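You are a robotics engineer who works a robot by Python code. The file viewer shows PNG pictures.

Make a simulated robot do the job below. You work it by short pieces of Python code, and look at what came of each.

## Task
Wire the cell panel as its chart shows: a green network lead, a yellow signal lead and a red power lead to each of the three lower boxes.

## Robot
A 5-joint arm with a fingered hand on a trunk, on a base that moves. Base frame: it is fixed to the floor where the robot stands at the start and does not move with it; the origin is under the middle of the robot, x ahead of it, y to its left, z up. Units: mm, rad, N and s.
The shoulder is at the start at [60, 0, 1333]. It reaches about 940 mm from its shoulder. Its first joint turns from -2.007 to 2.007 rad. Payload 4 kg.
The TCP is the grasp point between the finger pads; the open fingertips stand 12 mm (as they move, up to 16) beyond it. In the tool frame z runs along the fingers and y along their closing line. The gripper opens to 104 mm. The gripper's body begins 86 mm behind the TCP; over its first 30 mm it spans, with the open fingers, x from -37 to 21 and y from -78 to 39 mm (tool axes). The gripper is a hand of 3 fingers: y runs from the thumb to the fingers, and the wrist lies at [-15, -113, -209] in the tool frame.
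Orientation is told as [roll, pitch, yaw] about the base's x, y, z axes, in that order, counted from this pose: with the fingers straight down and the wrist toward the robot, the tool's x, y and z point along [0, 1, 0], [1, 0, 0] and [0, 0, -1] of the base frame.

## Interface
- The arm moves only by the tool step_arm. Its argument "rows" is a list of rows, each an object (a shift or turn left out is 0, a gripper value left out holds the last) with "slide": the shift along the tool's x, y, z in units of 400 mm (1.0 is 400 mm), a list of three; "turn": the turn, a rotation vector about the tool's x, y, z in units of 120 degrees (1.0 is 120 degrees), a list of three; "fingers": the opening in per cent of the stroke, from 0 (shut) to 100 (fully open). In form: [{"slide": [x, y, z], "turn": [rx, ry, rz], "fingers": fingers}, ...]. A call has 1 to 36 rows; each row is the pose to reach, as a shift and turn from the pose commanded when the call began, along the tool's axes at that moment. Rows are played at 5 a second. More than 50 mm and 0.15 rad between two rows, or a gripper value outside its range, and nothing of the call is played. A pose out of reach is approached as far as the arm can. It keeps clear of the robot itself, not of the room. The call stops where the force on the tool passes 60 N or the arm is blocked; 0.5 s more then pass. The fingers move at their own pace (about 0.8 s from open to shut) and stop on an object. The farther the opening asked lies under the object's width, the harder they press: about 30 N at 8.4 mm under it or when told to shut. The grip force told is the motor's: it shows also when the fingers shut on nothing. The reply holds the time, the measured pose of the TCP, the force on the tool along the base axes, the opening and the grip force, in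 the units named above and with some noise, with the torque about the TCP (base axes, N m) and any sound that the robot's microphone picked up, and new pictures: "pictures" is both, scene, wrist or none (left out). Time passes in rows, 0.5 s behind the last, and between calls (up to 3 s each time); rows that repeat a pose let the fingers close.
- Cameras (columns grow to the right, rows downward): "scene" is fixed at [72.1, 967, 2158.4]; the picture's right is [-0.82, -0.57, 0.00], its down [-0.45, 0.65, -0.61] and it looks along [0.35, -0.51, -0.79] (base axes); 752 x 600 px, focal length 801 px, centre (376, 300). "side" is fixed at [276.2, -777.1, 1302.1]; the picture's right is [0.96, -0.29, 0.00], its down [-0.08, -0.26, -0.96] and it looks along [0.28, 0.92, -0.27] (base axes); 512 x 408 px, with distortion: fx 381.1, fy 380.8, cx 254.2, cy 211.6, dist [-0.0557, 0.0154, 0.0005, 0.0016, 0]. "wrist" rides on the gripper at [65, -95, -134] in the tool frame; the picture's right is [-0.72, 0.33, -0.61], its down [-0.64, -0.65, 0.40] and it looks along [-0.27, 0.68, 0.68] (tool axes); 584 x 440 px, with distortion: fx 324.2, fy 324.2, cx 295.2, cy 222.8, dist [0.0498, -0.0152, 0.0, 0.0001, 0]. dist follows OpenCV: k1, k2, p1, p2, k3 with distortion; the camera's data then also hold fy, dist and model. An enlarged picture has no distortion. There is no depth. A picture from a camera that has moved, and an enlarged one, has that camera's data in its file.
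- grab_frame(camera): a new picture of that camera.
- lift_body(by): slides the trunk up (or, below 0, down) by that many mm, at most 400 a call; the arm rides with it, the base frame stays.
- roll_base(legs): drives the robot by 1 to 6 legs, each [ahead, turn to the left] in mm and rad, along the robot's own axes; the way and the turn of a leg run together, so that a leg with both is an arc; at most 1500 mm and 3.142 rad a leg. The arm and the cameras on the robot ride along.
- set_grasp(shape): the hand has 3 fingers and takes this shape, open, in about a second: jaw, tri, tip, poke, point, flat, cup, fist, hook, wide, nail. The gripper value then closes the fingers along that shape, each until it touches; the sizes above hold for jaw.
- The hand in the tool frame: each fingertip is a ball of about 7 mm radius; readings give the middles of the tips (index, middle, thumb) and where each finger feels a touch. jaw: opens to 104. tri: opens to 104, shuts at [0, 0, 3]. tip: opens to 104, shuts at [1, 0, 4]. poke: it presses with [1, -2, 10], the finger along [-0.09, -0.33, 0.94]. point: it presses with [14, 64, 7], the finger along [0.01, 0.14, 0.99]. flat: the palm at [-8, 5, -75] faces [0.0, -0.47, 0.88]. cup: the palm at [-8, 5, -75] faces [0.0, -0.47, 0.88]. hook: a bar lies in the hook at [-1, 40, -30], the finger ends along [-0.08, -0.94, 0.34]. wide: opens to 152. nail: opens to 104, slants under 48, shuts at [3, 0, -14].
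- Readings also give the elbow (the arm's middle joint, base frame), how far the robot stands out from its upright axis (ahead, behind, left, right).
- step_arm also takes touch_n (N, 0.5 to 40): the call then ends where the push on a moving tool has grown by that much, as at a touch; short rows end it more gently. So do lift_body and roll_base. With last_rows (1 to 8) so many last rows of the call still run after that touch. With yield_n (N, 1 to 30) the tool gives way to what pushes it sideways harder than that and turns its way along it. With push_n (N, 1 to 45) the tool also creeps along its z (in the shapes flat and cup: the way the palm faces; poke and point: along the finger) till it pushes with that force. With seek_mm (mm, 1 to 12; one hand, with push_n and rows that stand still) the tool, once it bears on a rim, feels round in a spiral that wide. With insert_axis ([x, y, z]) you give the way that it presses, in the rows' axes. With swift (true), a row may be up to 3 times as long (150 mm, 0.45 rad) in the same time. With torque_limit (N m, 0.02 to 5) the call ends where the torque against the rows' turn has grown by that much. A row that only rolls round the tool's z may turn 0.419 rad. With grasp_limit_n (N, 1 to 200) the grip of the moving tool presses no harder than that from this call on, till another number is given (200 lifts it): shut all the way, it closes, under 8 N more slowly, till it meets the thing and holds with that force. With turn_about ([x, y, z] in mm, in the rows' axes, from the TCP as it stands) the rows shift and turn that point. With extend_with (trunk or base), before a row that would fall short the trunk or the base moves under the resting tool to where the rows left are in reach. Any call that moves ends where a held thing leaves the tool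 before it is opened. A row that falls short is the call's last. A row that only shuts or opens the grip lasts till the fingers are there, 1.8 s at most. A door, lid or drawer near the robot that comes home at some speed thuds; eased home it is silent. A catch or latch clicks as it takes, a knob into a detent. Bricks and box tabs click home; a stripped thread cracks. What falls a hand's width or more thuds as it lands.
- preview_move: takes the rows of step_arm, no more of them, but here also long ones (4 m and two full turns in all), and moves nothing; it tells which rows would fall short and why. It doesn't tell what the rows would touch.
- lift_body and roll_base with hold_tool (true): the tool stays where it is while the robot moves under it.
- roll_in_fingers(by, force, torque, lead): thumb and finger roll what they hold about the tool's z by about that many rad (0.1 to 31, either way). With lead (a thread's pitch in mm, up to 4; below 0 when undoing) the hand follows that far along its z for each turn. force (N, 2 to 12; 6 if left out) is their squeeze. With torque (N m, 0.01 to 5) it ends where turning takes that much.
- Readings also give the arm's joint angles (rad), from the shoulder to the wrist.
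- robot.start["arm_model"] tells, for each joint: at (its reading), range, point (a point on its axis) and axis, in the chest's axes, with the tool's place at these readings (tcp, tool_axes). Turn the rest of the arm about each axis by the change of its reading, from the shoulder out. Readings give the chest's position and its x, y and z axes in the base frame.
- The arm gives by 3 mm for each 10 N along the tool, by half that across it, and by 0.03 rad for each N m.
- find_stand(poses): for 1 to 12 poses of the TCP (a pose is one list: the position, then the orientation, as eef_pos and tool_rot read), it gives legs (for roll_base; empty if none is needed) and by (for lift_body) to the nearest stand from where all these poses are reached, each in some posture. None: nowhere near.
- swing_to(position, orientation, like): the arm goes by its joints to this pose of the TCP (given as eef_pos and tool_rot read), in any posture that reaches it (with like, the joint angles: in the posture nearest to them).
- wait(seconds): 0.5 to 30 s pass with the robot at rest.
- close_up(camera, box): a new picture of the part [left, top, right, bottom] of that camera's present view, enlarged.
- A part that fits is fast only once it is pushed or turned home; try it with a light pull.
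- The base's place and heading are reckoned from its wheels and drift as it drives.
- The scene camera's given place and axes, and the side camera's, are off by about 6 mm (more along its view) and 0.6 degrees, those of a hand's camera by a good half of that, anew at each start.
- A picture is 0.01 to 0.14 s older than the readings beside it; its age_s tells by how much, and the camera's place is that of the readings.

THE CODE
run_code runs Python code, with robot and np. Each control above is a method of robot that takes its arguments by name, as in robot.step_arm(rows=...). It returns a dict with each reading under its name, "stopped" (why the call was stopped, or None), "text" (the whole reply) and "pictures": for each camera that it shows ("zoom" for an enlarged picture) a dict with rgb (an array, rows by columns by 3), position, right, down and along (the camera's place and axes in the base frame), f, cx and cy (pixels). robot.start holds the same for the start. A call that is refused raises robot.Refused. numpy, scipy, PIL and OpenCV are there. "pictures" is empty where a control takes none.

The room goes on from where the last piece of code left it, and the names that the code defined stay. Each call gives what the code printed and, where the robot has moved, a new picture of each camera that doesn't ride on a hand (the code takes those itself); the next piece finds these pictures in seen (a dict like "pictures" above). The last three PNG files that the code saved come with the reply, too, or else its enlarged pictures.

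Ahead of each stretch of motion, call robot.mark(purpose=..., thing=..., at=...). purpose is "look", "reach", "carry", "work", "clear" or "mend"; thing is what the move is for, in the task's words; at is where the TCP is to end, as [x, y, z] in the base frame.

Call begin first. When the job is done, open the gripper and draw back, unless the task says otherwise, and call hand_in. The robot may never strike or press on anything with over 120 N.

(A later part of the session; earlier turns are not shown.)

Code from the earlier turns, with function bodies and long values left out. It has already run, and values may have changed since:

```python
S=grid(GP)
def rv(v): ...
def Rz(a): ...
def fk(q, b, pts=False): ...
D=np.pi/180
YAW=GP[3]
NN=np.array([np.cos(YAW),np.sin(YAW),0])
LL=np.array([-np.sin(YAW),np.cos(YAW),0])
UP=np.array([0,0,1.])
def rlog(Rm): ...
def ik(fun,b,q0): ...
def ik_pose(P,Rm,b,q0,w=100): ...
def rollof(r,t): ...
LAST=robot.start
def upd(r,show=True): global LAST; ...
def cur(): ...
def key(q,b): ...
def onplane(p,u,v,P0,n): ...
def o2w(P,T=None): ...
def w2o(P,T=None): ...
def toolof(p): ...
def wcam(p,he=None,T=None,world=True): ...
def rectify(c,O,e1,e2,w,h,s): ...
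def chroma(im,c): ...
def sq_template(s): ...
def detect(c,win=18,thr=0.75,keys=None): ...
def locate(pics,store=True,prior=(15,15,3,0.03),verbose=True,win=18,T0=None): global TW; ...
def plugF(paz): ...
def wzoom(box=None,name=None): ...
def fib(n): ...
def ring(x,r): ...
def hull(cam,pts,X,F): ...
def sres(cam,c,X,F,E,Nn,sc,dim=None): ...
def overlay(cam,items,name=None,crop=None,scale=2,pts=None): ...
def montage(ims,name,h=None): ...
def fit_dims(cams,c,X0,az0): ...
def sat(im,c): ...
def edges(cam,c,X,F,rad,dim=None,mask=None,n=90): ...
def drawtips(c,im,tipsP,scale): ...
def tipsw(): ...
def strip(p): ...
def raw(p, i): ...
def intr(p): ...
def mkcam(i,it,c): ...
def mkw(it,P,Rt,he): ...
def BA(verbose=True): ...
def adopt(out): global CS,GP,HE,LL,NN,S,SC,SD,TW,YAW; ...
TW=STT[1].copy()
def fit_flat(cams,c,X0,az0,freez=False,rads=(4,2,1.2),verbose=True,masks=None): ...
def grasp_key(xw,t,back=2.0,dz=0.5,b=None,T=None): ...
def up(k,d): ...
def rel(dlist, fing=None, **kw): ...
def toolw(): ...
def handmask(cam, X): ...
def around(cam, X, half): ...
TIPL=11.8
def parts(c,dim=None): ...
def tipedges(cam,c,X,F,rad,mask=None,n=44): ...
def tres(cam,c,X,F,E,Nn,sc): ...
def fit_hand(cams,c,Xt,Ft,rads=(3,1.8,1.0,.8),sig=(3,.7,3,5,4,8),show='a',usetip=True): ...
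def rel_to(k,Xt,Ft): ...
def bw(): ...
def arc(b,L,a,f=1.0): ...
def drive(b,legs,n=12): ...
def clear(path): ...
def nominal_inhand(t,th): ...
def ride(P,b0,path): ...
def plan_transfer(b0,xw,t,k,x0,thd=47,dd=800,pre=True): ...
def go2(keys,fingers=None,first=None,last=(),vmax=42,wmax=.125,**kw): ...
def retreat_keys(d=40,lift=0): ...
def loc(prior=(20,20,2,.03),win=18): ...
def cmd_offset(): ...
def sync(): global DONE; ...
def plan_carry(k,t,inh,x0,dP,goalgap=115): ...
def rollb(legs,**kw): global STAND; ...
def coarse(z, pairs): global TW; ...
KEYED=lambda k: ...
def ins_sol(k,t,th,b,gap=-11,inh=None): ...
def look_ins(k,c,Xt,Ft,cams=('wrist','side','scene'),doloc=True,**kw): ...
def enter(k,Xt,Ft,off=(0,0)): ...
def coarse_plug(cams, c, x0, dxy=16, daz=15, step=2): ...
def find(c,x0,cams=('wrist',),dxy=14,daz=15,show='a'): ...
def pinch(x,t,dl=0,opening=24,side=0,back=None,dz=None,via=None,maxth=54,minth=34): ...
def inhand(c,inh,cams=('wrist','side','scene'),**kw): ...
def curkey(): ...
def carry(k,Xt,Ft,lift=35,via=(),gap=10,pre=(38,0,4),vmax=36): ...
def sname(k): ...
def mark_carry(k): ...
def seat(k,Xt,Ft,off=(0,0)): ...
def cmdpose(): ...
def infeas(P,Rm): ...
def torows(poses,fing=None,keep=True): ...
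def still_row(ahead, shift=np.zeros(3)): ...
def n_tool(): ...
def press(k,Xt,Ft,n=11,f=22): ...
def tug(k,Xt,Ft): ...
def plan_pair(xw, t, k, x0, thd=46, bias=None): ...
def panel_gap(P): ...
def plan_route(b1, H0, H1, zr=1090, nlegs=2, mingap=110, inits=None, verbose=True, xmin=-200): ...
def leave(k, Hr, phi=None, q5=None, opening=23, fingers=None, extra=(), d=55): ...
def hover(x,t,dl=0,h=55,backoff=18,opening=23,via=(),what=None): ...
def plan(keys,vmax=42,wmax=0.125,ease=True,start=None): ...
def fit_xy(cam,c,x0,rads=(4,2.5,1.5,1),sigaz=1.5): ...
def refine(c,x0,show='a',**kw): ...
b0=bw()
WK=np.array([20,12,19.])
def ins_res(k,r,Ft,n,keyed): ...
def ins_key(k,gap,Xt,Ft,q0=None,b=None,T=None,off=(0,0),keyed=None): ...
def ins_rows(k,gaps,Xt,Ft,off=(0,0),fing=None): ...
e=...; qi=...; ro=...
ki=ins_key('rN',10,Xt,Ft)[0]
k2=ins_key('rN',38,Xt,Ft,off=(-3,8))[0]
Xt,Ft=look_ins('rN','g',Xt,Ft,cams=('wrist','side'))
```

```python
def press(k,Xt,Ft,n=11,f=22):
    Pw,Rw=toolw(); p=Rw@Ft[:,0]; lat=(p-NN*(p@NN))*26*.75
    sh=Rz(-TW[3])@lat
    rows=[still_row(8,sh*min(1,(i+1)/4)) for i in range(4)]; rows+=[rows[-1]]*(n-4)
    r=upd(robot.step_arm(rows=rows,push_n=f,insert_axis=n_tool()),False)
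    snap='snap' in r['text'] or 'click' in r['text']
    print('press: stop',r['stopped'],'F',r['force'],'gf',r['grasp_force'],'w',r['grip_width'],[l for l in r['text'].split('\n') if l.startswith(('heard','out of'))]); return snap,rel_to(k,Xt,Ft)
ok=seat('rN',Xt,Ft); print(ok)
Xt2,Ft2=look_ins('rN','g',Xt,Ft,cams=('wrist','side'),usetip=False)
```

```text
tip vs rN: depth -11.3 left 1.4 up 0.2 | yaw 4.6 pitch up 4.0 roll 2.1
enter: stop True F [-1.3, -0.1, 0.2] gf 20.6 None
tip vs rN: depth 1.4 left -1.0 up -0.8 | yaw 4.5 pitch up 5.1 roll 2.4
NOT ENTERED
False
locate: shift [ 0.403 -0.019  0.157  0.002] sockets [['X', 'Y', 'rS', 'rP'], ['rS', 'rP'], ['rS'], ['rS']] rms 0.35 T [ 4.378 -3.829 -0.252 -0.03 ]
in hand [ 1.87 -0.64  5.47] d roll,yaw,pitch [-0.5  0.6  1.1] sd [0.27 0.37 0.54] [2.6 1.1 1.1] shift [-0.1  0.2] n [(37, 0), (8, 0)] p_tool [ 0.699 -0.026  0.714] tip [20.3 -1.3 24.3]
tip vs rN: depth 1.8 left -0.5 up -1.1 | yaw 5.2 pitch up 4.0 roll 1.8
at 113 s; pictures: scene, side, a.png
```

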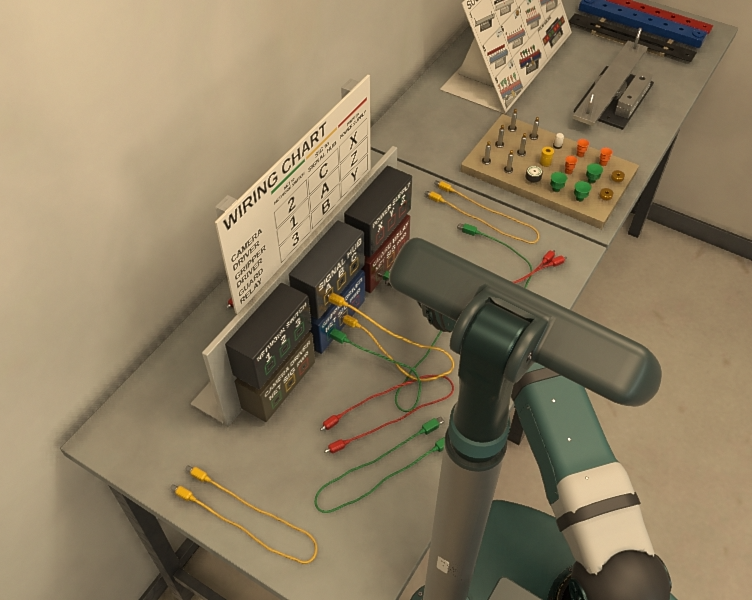

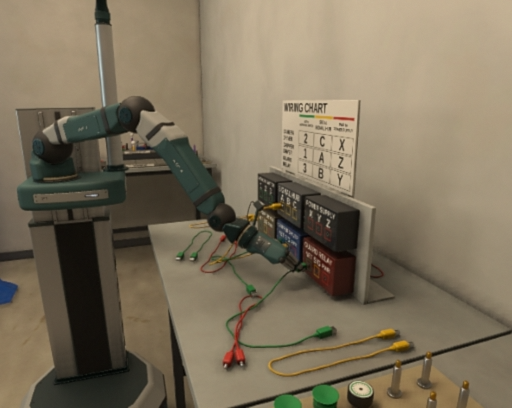

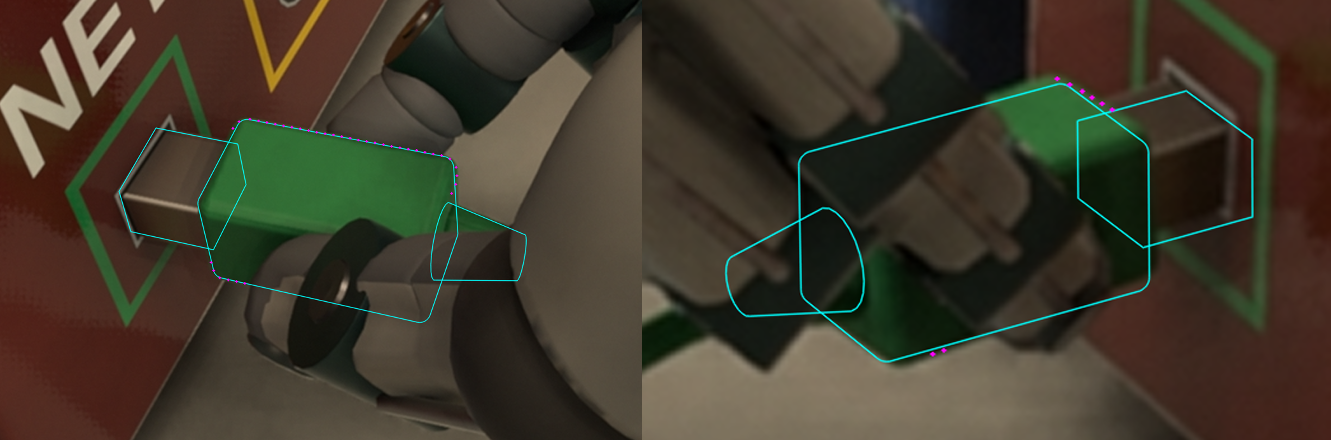

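```python
Xt,Ft=Xt2,Ft2
snap,v=press('rN',Xt,Ft)
if snap: f,v=tug('rN',Xt,Ft)
Xt2,Ft2=look_ins('rN','g',Xt,Ft,cams=('wrist','side'),usetip=False)
```

```text
press: stop None F [-21.8, -2.5, 1.0] gf 30.2 w 10.3 []
tip vs rN: depth 9.7 left 0.9 up 1.6 | yaw 5.5 pitch up 4.2 roll 2.2
locate: shift [-1.132 -0.154 -0.327  0.001] sockets [['X', 'Y', 'rP'], ['rP'], ['rS'], ['rS']] rms 0.5 T [ 3.437 -4.673 -0.579 -0.029]
in hand [-0.59 -0.06  3.43] d roll,yaw,pitch [-0.4  0.7  1.4] sd [0.34 0.42 0.57] [3.4 1.6 1.7] shift [ 0.1 -0.1] n [(35, 0), (2, 0)] p_tool [ 0.681 -0.039  0.731] tip [17.4 -1.1 22.7]
tip vs rN: depth 5.5 left 0.5 up 0.1 | yaw 6.3 pitch up 2.8 roll 1.8
at 115 s; pictures: scene, side, a.png
```

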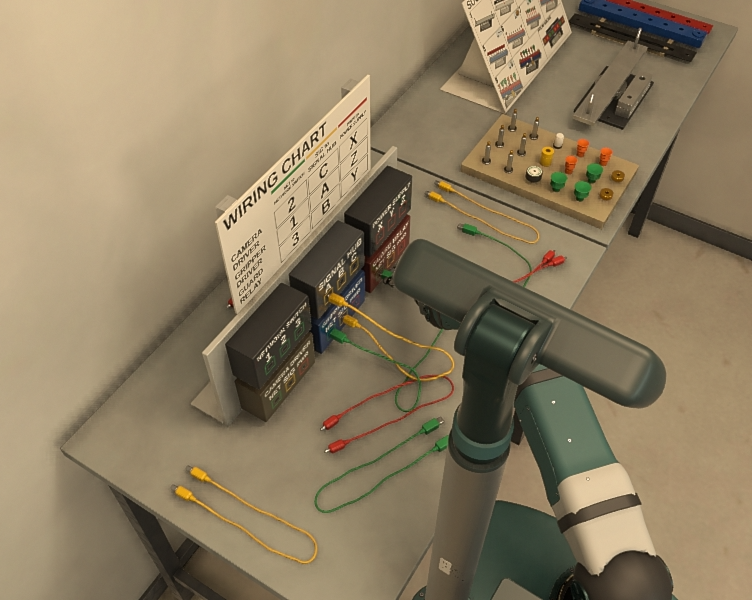

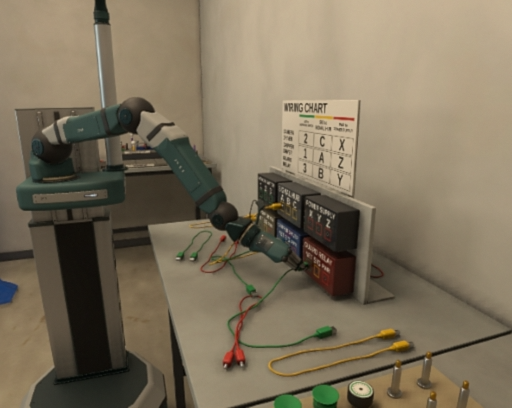

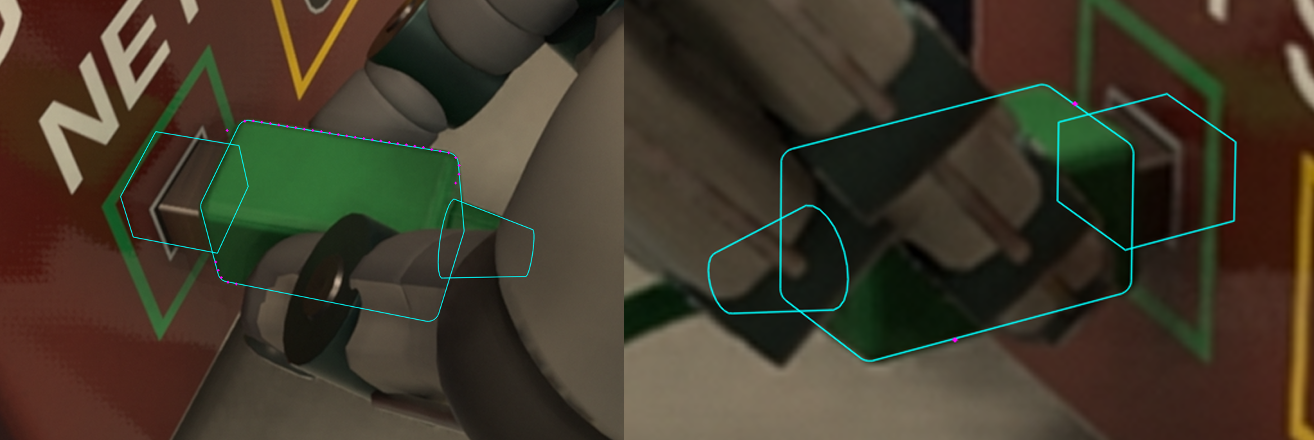

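```python
Xt,Ft=Xt2,Ft2
def square_rows(k,Xt,Ft,frac=.7,n=5,ahead=4):
    Pc,Rc=cmdpose(); Pm,Rm,q0,b=cur(); nn=Rz(-TW[3])@NN; l=np.array([-nn[1],nn[0],0])
    G=np.array(LAST['fingertips'])[[0,2]].mean(0); Gp=Xt+Ft[:,0]*((G-Xt)@Ft[:,0])     # pinch point on the plug's axis
    d=w2o(S[k])-(Pm+Rm@Gp); d=d-nn*(d@nn)
    keyed=KEYED(k); Gc=Pc+Rc@Gp+d+nn*ahead
    q,e=ik(lambda p,r:np.r_[p+r@Gp-Gc,20*(r@Ft[:,0])@l,(20*(r@Ft[:,1])[2] if keyed else 0),(2 if keyed else 20)*(r@Ft[:,0])[2],rlog(r@Rc.T)*1.5],b,q0)
    q1,_=ik_pose(Pc+nn*ahead,Rc,b,q0,w=5); rows=[]
    for i in range(n):
        t=(i+1)/n; Rr=fk(q1+(q-q1)*t*frac,b)[1]; P=Pc+Rc@Gp+d*t-Rr@Gp
        rows.append({'slide':[float(v) for v in Rc.T@(P-Pc)/400],'turn':[float(v) for v in rlog(Rc.T@Rr)/(120*D)]})
    F=Rz(TW[3]-YAW)@Rr@Ft; print('shift',d.round(1),'then, unpivoted: yaw',round(F[1,0]/D,1),'pitch',round(F[2,0]/D,1),'roll',round(F[2,1]/D,1))
    return rows
rows=square_rows('rN',Xt,Ft,frac=.6)
r=upd(robot.step_arm(rows=rows+[rows[-1]]*5,push_n=22,insert_axis=n_tool()))
Xt2,Ft2=look_ins('rN','g',Xt,Ft@rv([0,6*D,0]),cams=('wrist','side'),usetip=False)
```

```text
shift [-0.2  2.4  1.2] then, unpivoted: yaw 3.4 pitch 14.1 roll 1.0
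t 117.6 stop None P [654.2, 89.9, 895.9] rot [1.063, -0.006, -1.487] F [-22.2, -3.9, 0.4] M [0.06, 0.15, -0.11] w 10.8 gf 29.4
    ['mean force: [-21.96, -4.46, 0.2]', 'touch: [[0.3, 10.2, 3.6], -, [-3.1, -5.9, 1.7]]', "joints allow a turn about the tool's z of: [0.0, 0.0]", 'stops so far: 3']
locate: shift [ 1.106  1.096  0.087 -0.002] sockets [['X', 'Y', 'Z', 'rP'], ['rP'], ['rS'], ['rS']] rms 0.36 T [ 4.169 -2.295 -0.492 -0.031]
in hand [-1.94  1.67  2.41] d roll,yaw,pitch [-2.8  3.3  2. ] sd [0.34 0.38 0.53] [2.4 1.4 1.2] shift [0.3 0.2] n [(33, 0), (10, 0)] p_tool [ 0.571 -0.102  0.815] tip [13.1 -1.  23.9]
tip vs rN: depth 5.7 left 0.9 up 1.1 | yaw 6.2 pitch up 5.8 roll -1.8
at 118 s; pictures: scene, side, a.png
```

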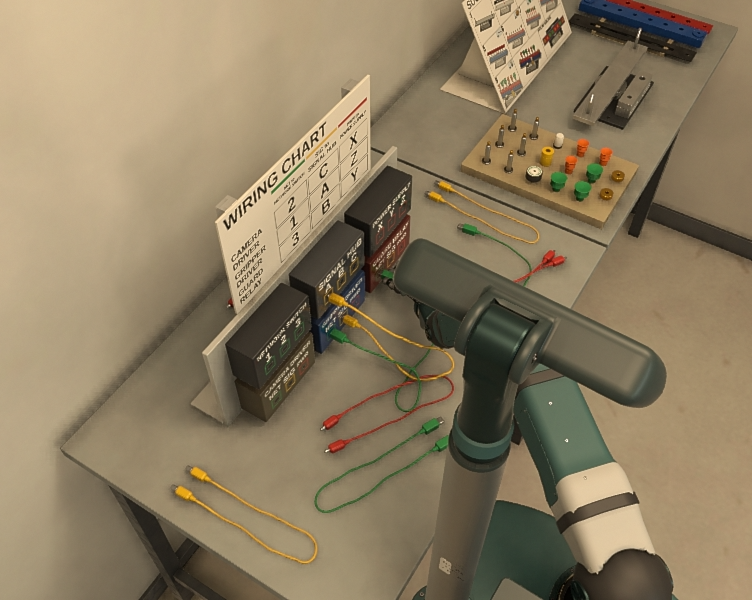

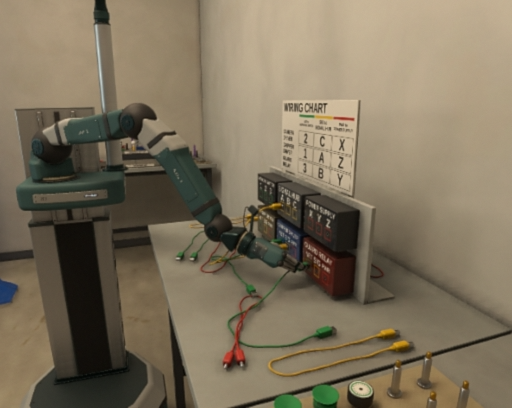

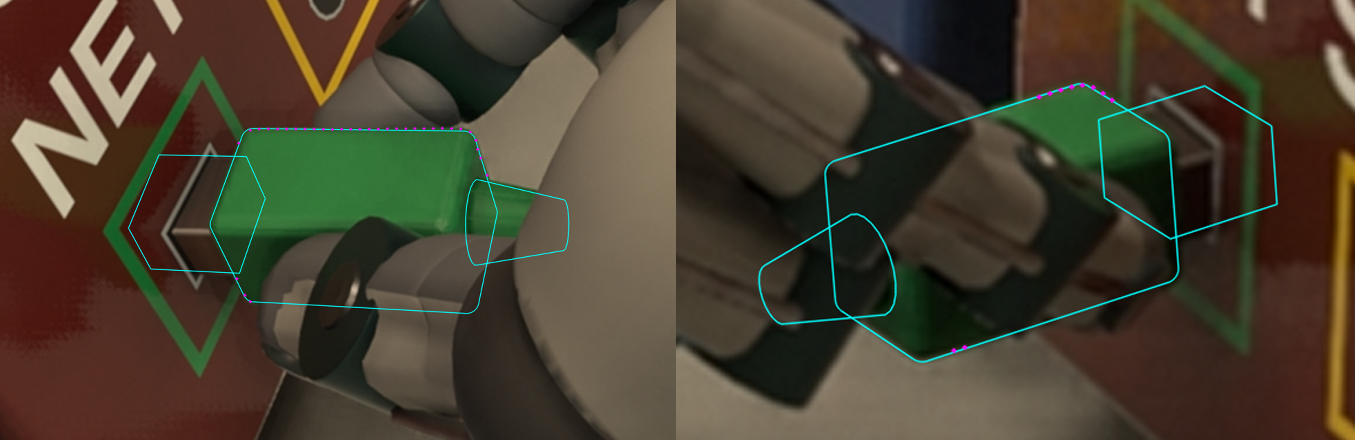

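```python
Xt,Ft=Xt2,Ft2
robot.mark(purpose='mend',thing='free the wedged green plug and square it to the guard relay NET socket',at=[float(v) for v in w2o(S['rN']-32*NN)])
Pm,Rm,q0,b=cur(); Pc,Rc=cmdpose(); p=Rm@Ft[:,0]; print(Pc-Pm)
poses=[]
for t,dd in((.5,0),(1,0),(1,3),(1,6),(1,10)):
    P=Pc+(Pm-Pc)*t-p*dd; q,_=ik_pose(P,Rm,b,q0,w=5); poses.append((P,fk(q,b)[1]))
r=upd(robot.step_arm(rows=torows(poses,keep=False)))
Xt,Ft=look_ins('rN','g',Xt,Ft,cams=('wrist','side'))
for g_ in(3,-11):
    ki,qi,e,ro=ins_key('rN',g_,Xt,Ft); F=Rz(TW[3]-YAW)@fk(qi,cur()[3])[1]@Ft; print(g_,'yaw',F[1,0]/D,'pitch',F[2,0]/D,'roll',ro/D,e)
```

```text
[ 9.785  1.74  -0.233]
t 119.2 stop None P [643.7, 85.1, 893.0] rot [1.057, -0.005, -1.502] F [0.2, -0.2, 0.1] M [-0.02, 0.01, 0.04] w 10.1 gf 13.3
    ['touch: [[-0.3, 10.3, 4.2], -, [-1.7, -6.0, 2.0]]', "joints allow a turn about the tool's z of: [0.0, 0.0]", 'stops so far: 3']
locate: shift [-0.579  1.966  1.839  0.002] sockets [['X', 'Y', 'Z', 'rP'], ['rP'], ['rN', 'rS'], ['rS']] rms 0.29 T [ 3.838 -1.187  1.347 -0.03 ]
in hand [-1.27  0.83  4.29] d roll,yaw,pitch [-0.1  1.3 -5.2] sd [0.26 0.34 0.49] [2.  0.5 0.6] shift [ 0.  -0.3] n [(37, 19), (18, 12)] p_tool [ 0.641 -0.125  0.757] tip [15.7 -2.5 24.3]
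tip vs rN: depth -3.9 left 0.2 up 1.9 | yaw 6.8 pitch up 10.7 roll -2.0
3 yaw 5.8465815373915495 pitch 6.709835376931855 roll 3.143128263337328 2.040841956275891
-11 yaw 6.216819718605753 pitch 7.101628222560819 roll 3.390793607356387 2.1700794618515555
at 119 s; pictures: scene, side, a.png
```

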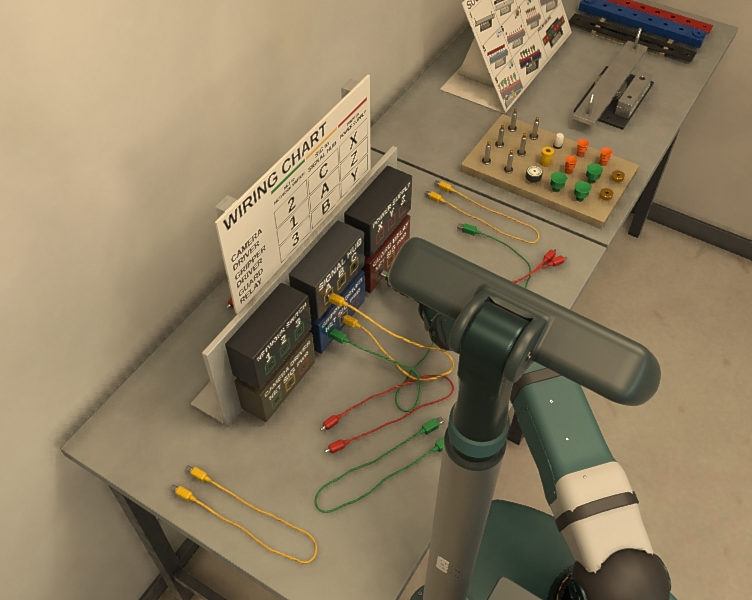

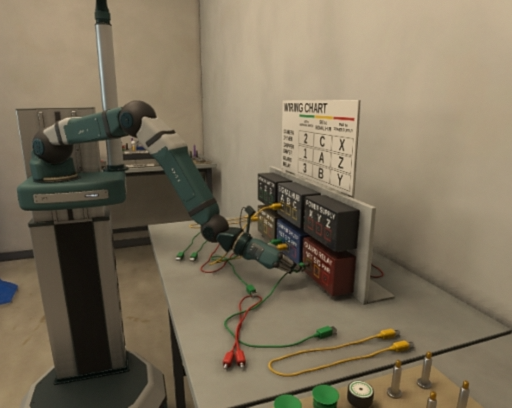

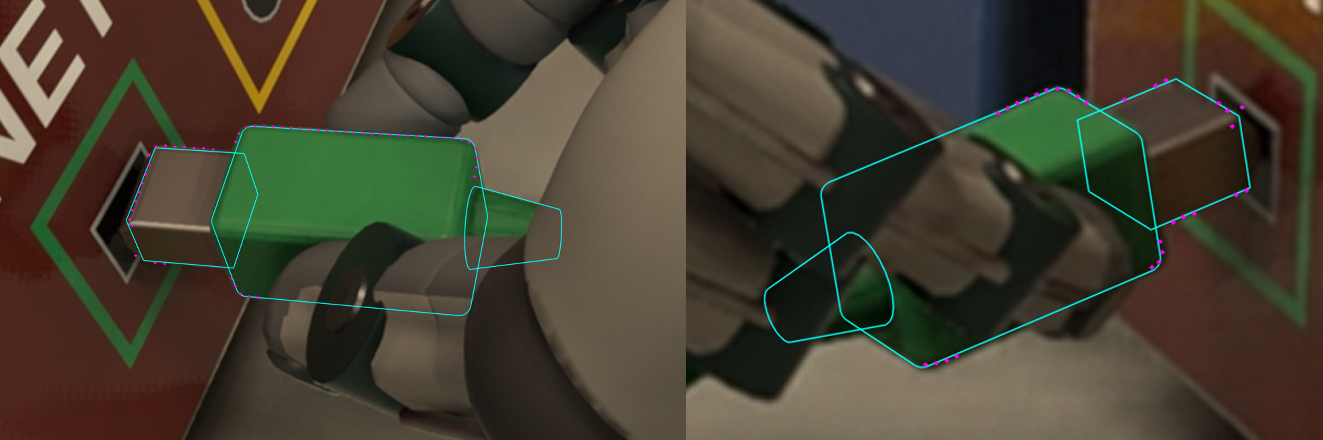

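```python
def shift_rows(dw_list):
    # world shifts from the commanded pose, attitude kept as near as five joints allow
    Pc,Rc=cmdpose(); q0,b=cur()[2:]; poses=[]
    for dw in dw_list:
        P=Pc+Rz(-TW[3])@dw; q,_=ik_pose(P,Rc,b,q0,w=5); poses.append((P,fk(q,b)[1]))
    return torows(poses,keep=False)
v=rel_to('rN',Xt,Ft); lat=-v[1]*LL-v[2]*UP
rows=shift_rows([lat+NN*1,lat+NN*2.5,lat+NN*4,lat+NN*5.3,lat+NN*6.4])
r=upd(robot.step_arm(rows=rows,touch_n=3.5))
Xt,Ft=look_ins('rN','g',Xt,Ft,cams=('wrist','side'),usetip=False)
```

```text
tip vs rN: depth -3.9 left 0.2 up 1.9 | yaw 6.8 pitch up 10.7 roll -2.0
t 120.9 stop stopped in row 5: the force on the tool changed by as much as was asked; the commanded pose now lies on the row's line, as far along as the tool got P [647.0, 87.4, 892.3] rot [1.06, -0.009, -1.495] F [-1.5, -1.9, -0.7] M [0.02, 0.02, -0.05] w 11.2 gf 22.3
    ['touch: [[1.9, 9.7, 3.9], -, [-2.0, -5.7, 1.9]]', "joints allow a turn about the tool's z of: [0.0, 0.0]", 'stops so far: 3', "stopped in row 5: the force on the tool changed by as much as was asked; the commanded pose now lies on the row's line, as far along as the tool got"]
locate: shift [ 0.926 -2.423 -1.74  -0.002] sockets [['X', 'Y', 'Z', 'rP'], ['rP'], ['rS'], ['rS']] rms 0.61 T [ 4.476 -2.624 -0.393 -0.031]
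in hand [-0.5   1.47  3.86] d roll,yaw,pitch [-0.9  2.3  1.2] sd [0.3  0.37 0.5 ] [2.6 0.6 0.6] shift [-0.3 -0.2] n [(37, 0), (14, 0)] p_tool [ 0.62  -0.164  0.767] tip [15.9 -2.9 24.1]
tip vs rN: depth 0.2 left 0.2 up -0.2 | yaw 9.4 pitch up 9.5 roll -3.6
at 121 s; pictures: scene, side, a.png
```

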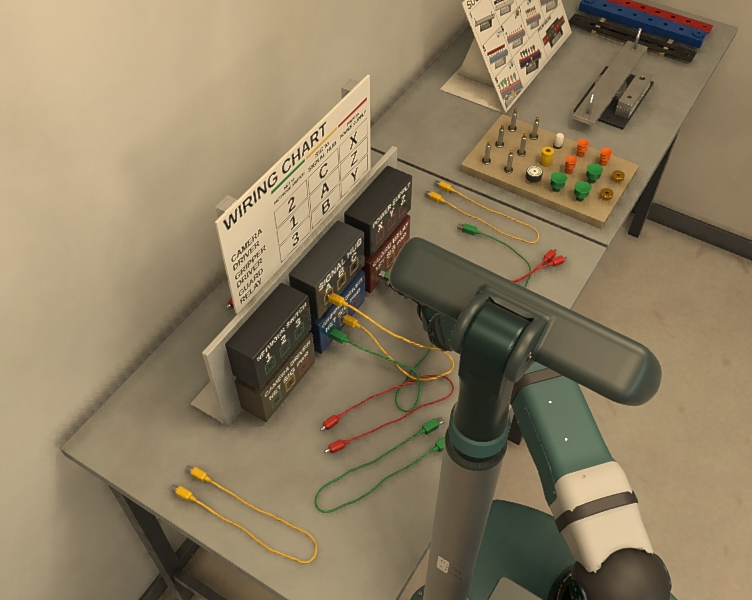

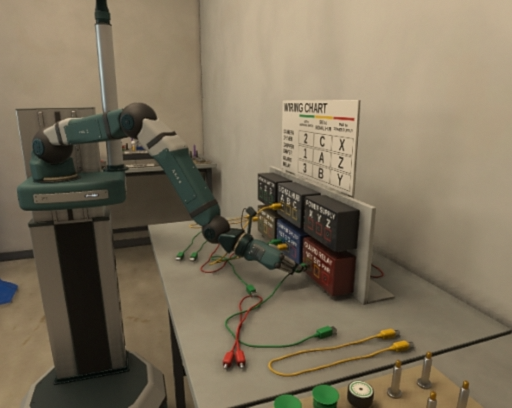

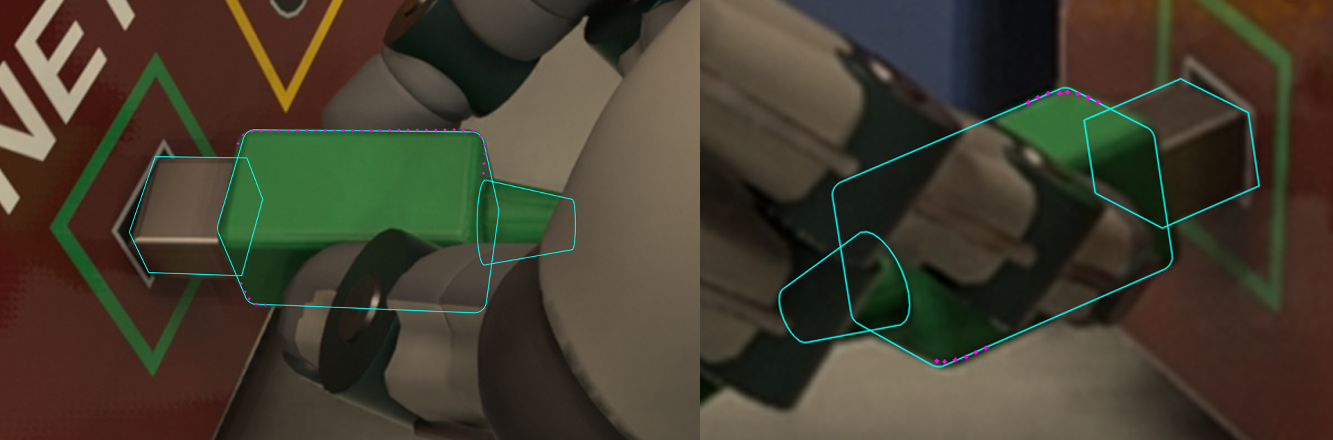

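```python
print(LAST['fingertips'])
Pw,Rw=toolw(); d=S['rN']-(Pw+Rw@Xt); d-=NN*(d@NN); print(d)
rows=shift_rows([d*t for t in(0,0,.2,.4,.6,.8,1,1,1)])
r=upd(robot.step_arm(rows=rows,push_n=2.5,insert_axis=n_tool(),grasp_limit_n=4)); print(r['fingertips'])
Pw,Rw=toolw(); Fg=Rw.T@Rz(YAW)
Xt2,Ft2=look_ins('rN','g',Xt,Fg@rv(rlog(Fg.T@Ft)*.3),cams=('wrist','side'),usetip=False)
```

```text
[[2.8, 13.5, 3.7], [-8.9, -2.0, -58.9], [-2.9, -10.1, 2.4]]
[-0.196  4.141  4.524]
t 123.2 stop None P [646.6, 92.8, 897.3] rot [1.061, -0.007, -1.493] F [-1.1, -1.3, -0.6] M [0.01, 0.03, -0.03] w 12.4 gf 4.4
    ['mean force: [-1.57, -1.69, -0.75]', 'touch: [[0.4, 10.3, 5.0], -, [-2.1, -6.1, 1.4]]', "joints allow a turn about the tool's z of: [0.0, 0.0]", 'stops so far: 3']
[[0.1, 15.1, 5.0], [-7.9, -3.5, -56.0], [-1.8, -12.5, 2.1]]
locate: shift [ 0.247 -0.708 -0.117  0.001] sockets [['X', 'Y', 'Z', 'rP'], ['rP'], ['rS'], ['rS']] rms 0.39 T [ 4.846 -3.741 -0.509 -0.031]
in hand [-1.17  1.4   3.47] d roll,yaw,pitch [-1.  -2.7  0.4] sd [0.32 0.4  0.47] [2.2 0.8 1.1] shift [-0.   0.1] n [(34, 0), (13, 0)] p_tool [ 0.527 -0.002  0.85 ] tip [12.7  1.3 25.9]
tip vs rN: depth 0.5 left 0.7 up 1.2 | yaw 0.1 pitch up 2.6 roll -1.8
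at 123 s; pictures: scene, side, a.png
```

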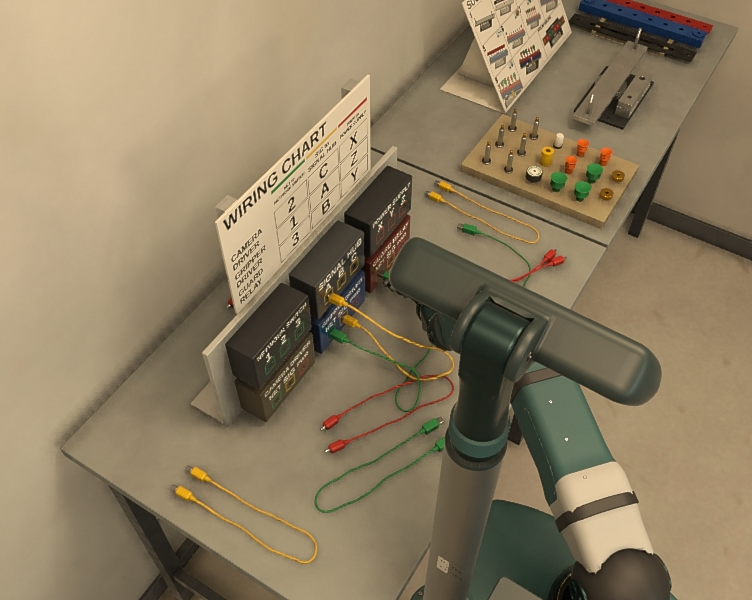

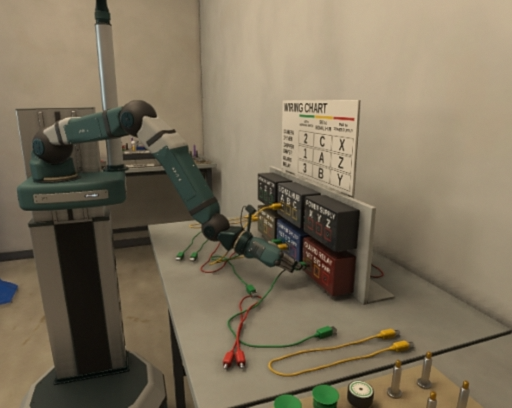

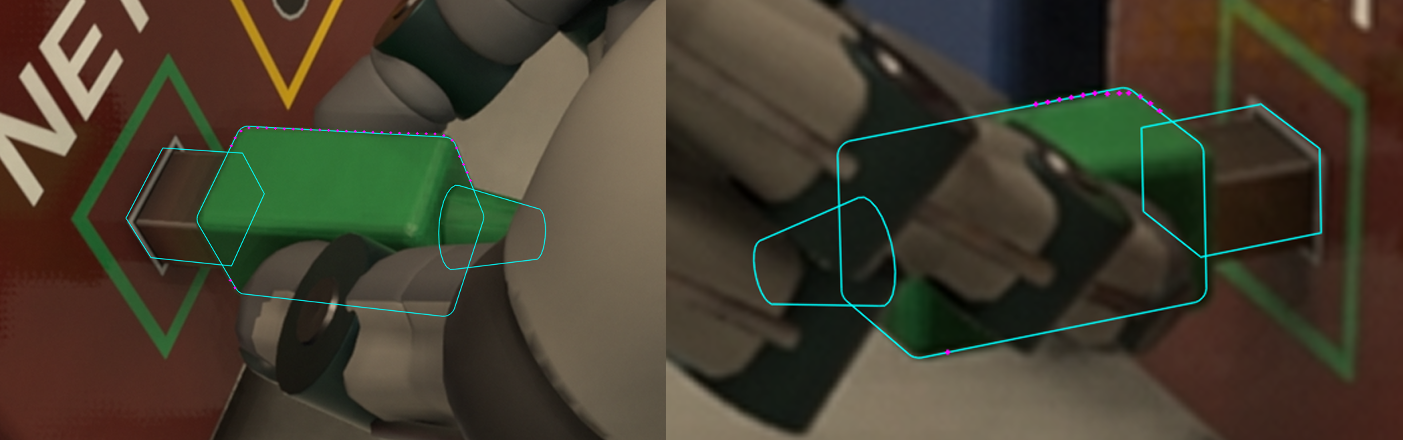

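```python
Xt,Ft=Xt2,Ft2
d=-0.5*LL-0.5*UP
rows=shift_rows([d*.5+NN*.5,d+NN*1,d+NN*1.2,d+NN*1.2])
r=upd(robot.step_arm(rows=rows,grasp_limit_n=1.0)); print(r['fingertips'])
Xt2,Ft2=look_ins('rN','g',Xt,Ft,cams=('wrist','side'),usetip=False)
```

```text
t 124.4 stop None P [649.5, 91.9, 895.9] rot [1.061, -0.007, -1.491] F [-1.1, -0.5, 0.3] M [0.0, 0.03, -0.01] w 12.4 gf 0.8
    ['touch: [[0.2, 9.3, 4.8], -, [-0.9, -7.1, 3.3]]', "joints allow a turn about the tool's z of: [0.0, 0.0]", 'stops so far: 3']
[[-0.5, 13.7, 4.1], [-8.8, -4.0, -51.1], [-1.1, -14.0, 2.8]]
locate: shift [-1.038  0.72   1.211 -0.001] sockets [['X', 'Y', 'Z', 'rP'], ['rP'], ['rS'], ['rS']] rms 0.43 T [ 3.701 -2.66   0.702 -0.031]
in hand [-2.07  0.18  2.37] d roll,yaw,pitch [-2.5  3.3  2.6] sd [0.34 0.52 0.76] [2.2 2.3 2.3] shift [ 0.4 -0.2] n [(30, 0), (11, 0)] p_tool [ 0.485 -0.058  0.873] tip [10.7 -1.3 25.4]
tip vs rN: depth 0.9 left 3.0 up -0.6 | yaw 3.4 pitch up -0.2 roll -4.3
at 124 s; pictures: scene, side, a.png
```

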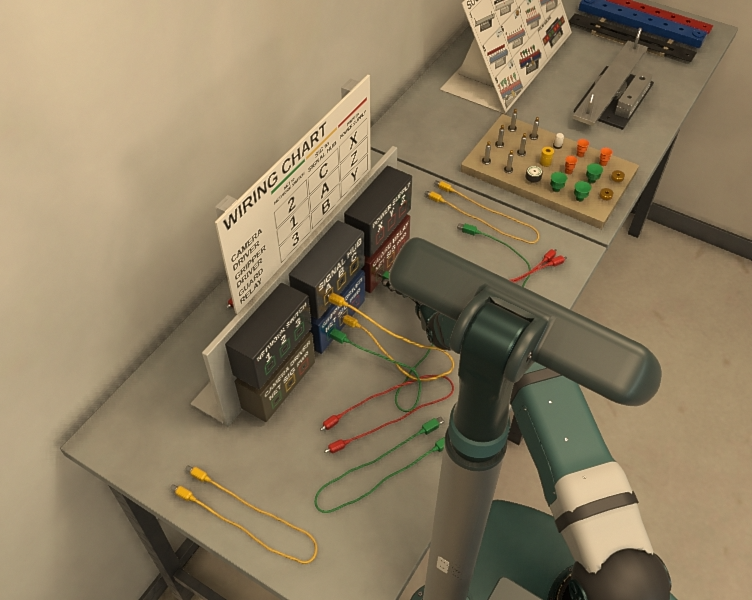

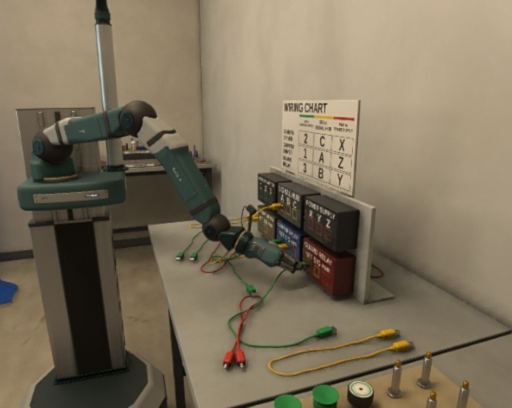

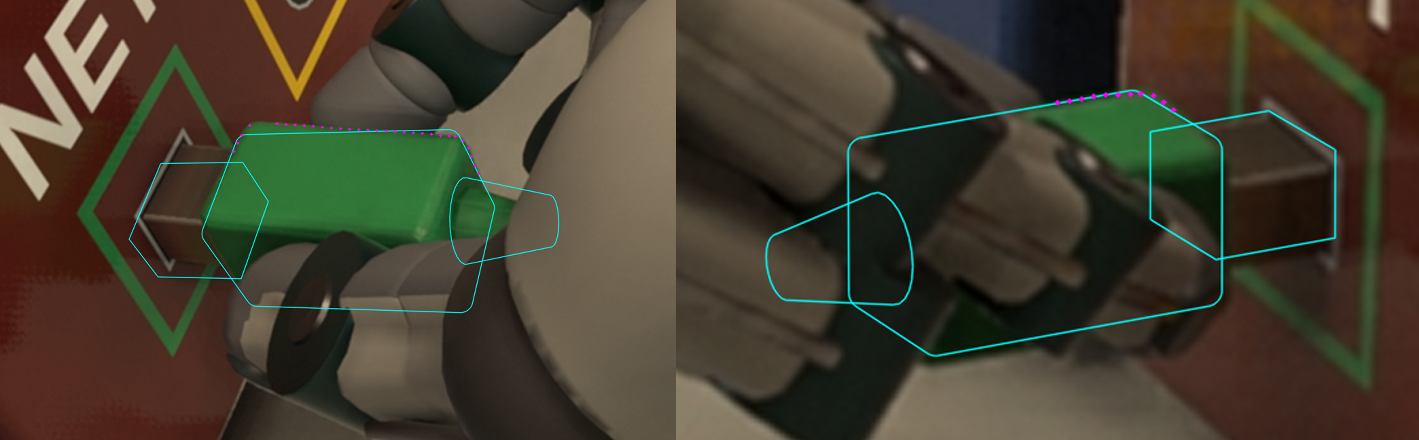

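```python
Xt2,Ft2=look_ins('rN','g',Xt+np.array([-1,0,-1.2]),Ft,cams=('wrist','side'),usetip=False,doloc=False,rads=(1.8,1.2,.8),sig=(3,1,3,3,3,4))
```

```text
in hand [-2.08  0.44  2.43] d roll,yaw,pitch [-0.2  1.7  1.9] sd [0.33 0.56 0.72] [2.5 1.8 1.8] shift [ 0.4 -0.2] n [(32, 0), (11, 0)] p_tool [ 0.498 -0.031  0.867] tip [11.1 -0.4 25.3]
tip vs rN: depth 0.9 left 2.1 up -0.2 | yaw 1.9 pitch up 0.6 roll -2.0
at 124 s; pictures: a.png
```

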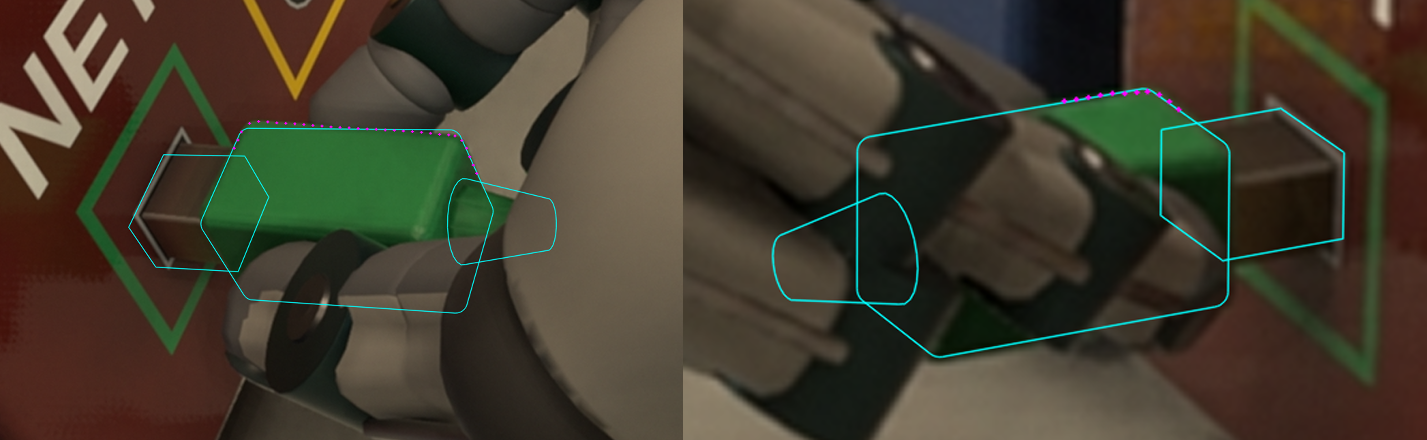

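```python
Xt=Xt+np.array([-1,0,-1.2])
robot.mark(purpose='work',thing='press the green plug home in the guard relay NET socket and check it with a light pull',at=[float(v) for v in w2o(S['rN']-14*NN)])
r=upd(robot.step_arm(rows=[still_row(8)]*13,push_n=22,insert_axis=n_tool(),grasp_limit_n=200)); print(r['fingertips'])
Xt2,Ft2=look_ins('rN','g',Xt,Ft,cams=('wrist','side'),usetip=False,sig=(3,1.5,3,3,3,4))
```

```text
t 127.1 stop None P [658.1, 91.4, 897.4] rot [1.06, 0.004, -1.484] F [-21.2, -1.4, 0.6] M [0.12, 0.05, -0.13] w 10.2 gf 30.0
    ['mean force: [-17.22, -2.63, 0.99]', 'touch: [[-0.5, 10.9, 4.3], -, [-4.2, -5.0, 2.3]]', "joints allow a turn about the tool's z of: [0.0, 0.0]", 'stops so far: 3']
[[-0.5, 13.7, 4.1], [-7.3, -2.9, -58.3], [-2.6, -9.6, 1.8]]
locate: shift [ 0.312  0.506 -0.589 -0.002] sockets [['X', 'Y', 'Z', 'rP'], ['rP'], [], []] rms 0.37 T [ 3.692 -1.037  0.113 -0.033]
in hand [-3.99  2.86  0.06] d roll,yaw,pitch [0.1 1.1 1.3] sd [0.45 0.56 0.61] [2.8 1.8 1.1] shift [-0.   0.2] n [(29, 0), (9, 0)] p_tool [ 0.507 -0.02   0.861] tip [ 9.4  2.3 22.8]
tip vs rN: depth 6.6 left -1.3 up 0.4 | yaw 1.5 pitch up 1.2 roll -1.1
at 127 s; pictures: scene, side, a.png
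```

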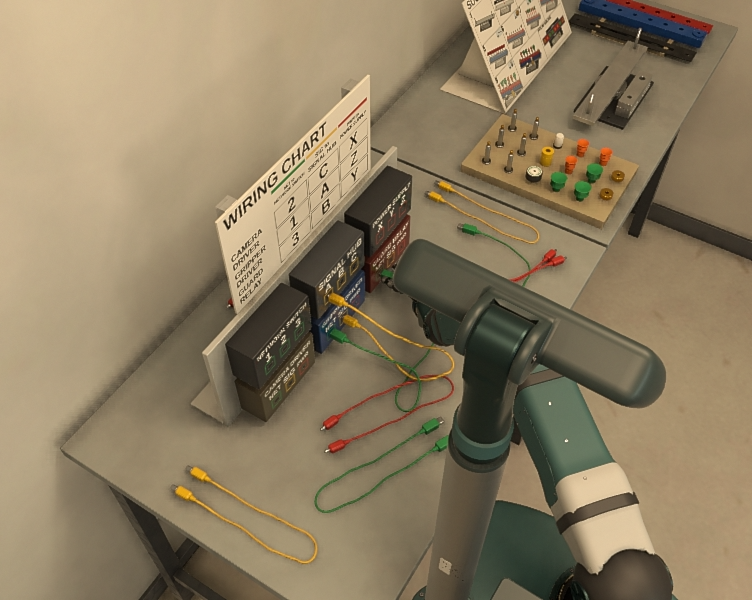

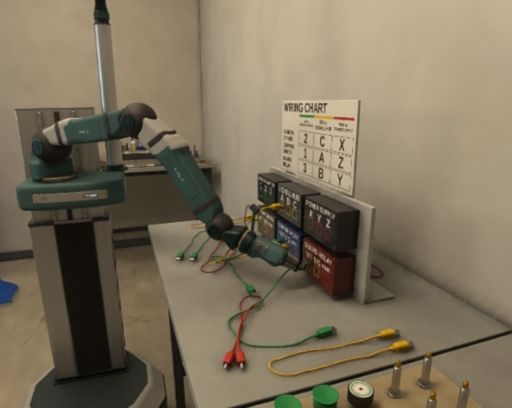

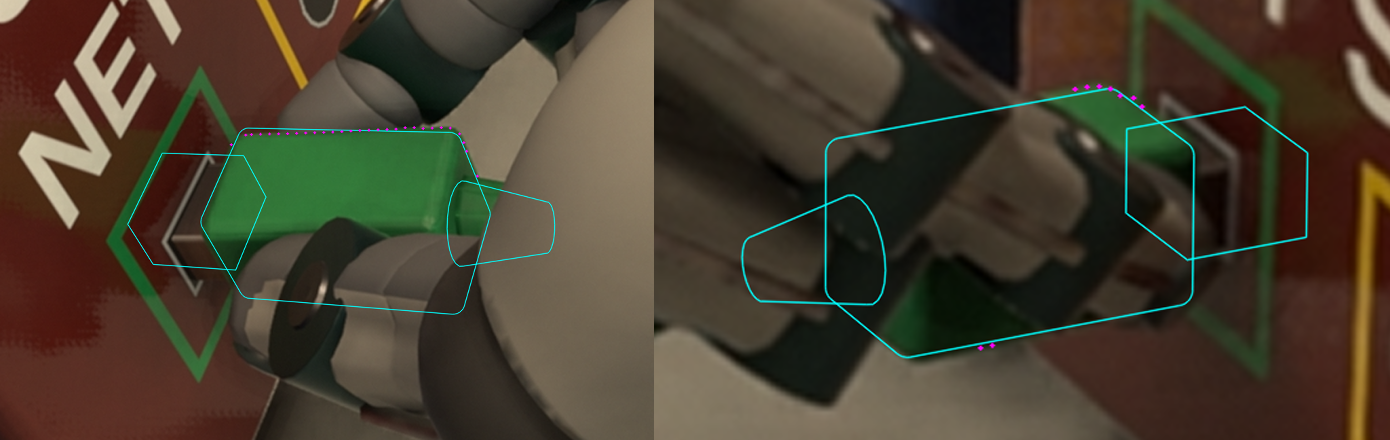

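```python
def sdist(H,E):
    d=np.roll(H,-1,0)-H; l=np.linalg.norm(d,axis=1); ok=l>1e-6; d=d[ok]/l[ok,None]; H=H[ok]
    nr=np.stack([d[:,1],-d[:,0]],1); nr*=np.sign(((H-H.mean(0))*nr).sum(1))[:,None]
    return (E@nr.T-(H*nr).sum(1)).max(1)
def sres(cam,c,X,F,E,Nn,sc,dim=None):
    return np.zeros(0) if len(E)==0 else -sdist(hull(cam,parts(c,dim)[0],X,F),E)/sc
def tres(cam,c,X,F,E,Nn,sc):
    return np.zeros(0) if len(E)==0 else -sdist(hull(cam,parts(c)[2],X,F),E)/sc
Xt,Ft=look_ins('rN','g',Xt2,Ft2,cams=('wrist','side'),usetip=False,doloc=False,sig=(3,1.5,3,4,5,5))
def wrench(k):
    P=toolw()[0]; A=Rz(TW[3]-YAW); F=A@np.array(LAST['force']); M=A@np.array(LAST['moment'])
    Mc=M+np.cross(Rz(-YAW)@(P-S[k]-3*NN),F)/1000; print('wrench at socket: F',F.round(1),'M',Mc.round(3)); return F,Mc
wrench('rN');
```

```text
in hand [-4.1   2.83  0.15] d roll,yaw,pitch [ 0.3  4.6 -0.3] sd [0.34 0.49 0.57] [2.9 1.  1.1] shift [0.2 0.1] n [(30, 0), (8, 0)] p_tool [ 0.509 -0.1    0.855] tip [ 9.3  0.2 22.7]
tip vs rN: depth 6.5 left 0.8 up 0.4 | yaw 6.1 pitch up 1.5 roll -0.9
wrench at socket: F [-21.2   0.3   0.6] M [ 0.123 -0.019 -0.118]
at 127 s; pictures: a.png
```

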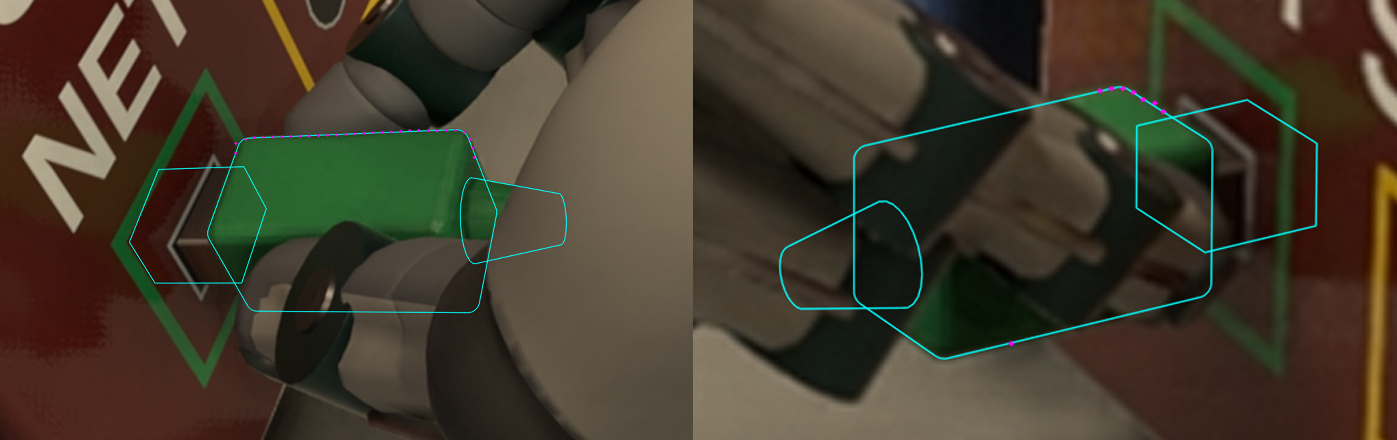

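```python
def relieve_rows(rot_deg,shift,n=4,ahead=3):
    Pc,Rc=cmdpose(); q0,b=cur()[2:]; A=Rz(YAW-TW[3]); nn=A[:,0]
    G=np.array(LAST['fingertips'])[[0,2]].mean(0); sh=A@np.array(shift,float); Rt=rv(A@np.array(rot_deg)*D)@Rc
    q,e=ik(lambda p,r:np.r_[p+r@G-(Pc+Rc@G+sh+nn*ahead),10*rlog(r@Rt.T)],b,q0)
    q1,_=ik_pose(Pc+nn*ahead,Rc,b,q0,w=5); rows=[]
    for i in range(n):
        t=(i+1)/n; Rr=fk(q1+(q-q1)*t,b)[1]; P=Pc+Rc@G+sh*t-Rr@G
        rows.append({'slide':[float(v) for v in Rc.T@(P-Pc)/400],'turn':[float(v) for v in rlog(Rc.T@Rr)/(120*D)]})
    print('turn (roll,pitch,yaw)',(A.T@rlog(Rr@Rc.T)/D).round(1)); return rows
rows=relieve_rows([6,0,-3],[0,2.5,0])
r=upd(robot.step_arm(rows=rows+[rows[-1]]*4,push_n=22,insert_axis=n_tool())); print(r['fingertips'])
Xt,Ft=look_ins('rN','g',Xt,Ft,cams=('wrist','side'),usetip=False,sig=(3,1.5,3,4,5,5)); wrench('rN');
```

```text
turn (roll,pitch,yaw) [ 6.5 -0.4 -1.6]
t 128.9 stop None P [659.3, 91.0, 898.6] rot [1.065, 0.111, -1.524] F [-21.9, -6.2, 2.2] M [0.03, 0.08, -0.19] w 10.2 gf 30.3
    ['mean force: [-20.87, -5.61, 1.79]', 'touch: [[-0.2, 10.1, 4.5], -, [-5.1, -4.2, 0.8]]', "joints allow a turn about the tool's z of: [0.0, 0.0]", 'stops so far: 3']
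[[-0.5, 13.7, 4.1], [-7.3, -2.9, -58.3], [-5.4, -8.8, 1.1]]
locate: shift [-0.635  0.231 -0.476  0.003] sockets [['X', 'Y', 'Z', 'rP'], ['rP'], ['rS'], ['rS']] rms 0.99 T [ 3.493 -2.444 -0.363 -0.03 ]
in hand [-4.74  3.32 -0.11] d roll,yaw,pitch [-1.4  2.1  1.1] sd [0.37 0.56 0.72] [3.5 1.8 1.9] shift [0.  0.2] n [(29, 0), (10, 0)] p_tool [ 0.489 -0.136  0.861] tip [ 8.2 -0.3 22.6]
tip vs rN: depth 6.7 left 0.8 up 0.4 | yaw 5.9 pitch up 1.5 roll 3.8
wrench at socket: F [-22.3  -4.5   2.2] M [ 0.056  0.03  -0.081]
at 129 s; pictures: scene, side, a.png
```

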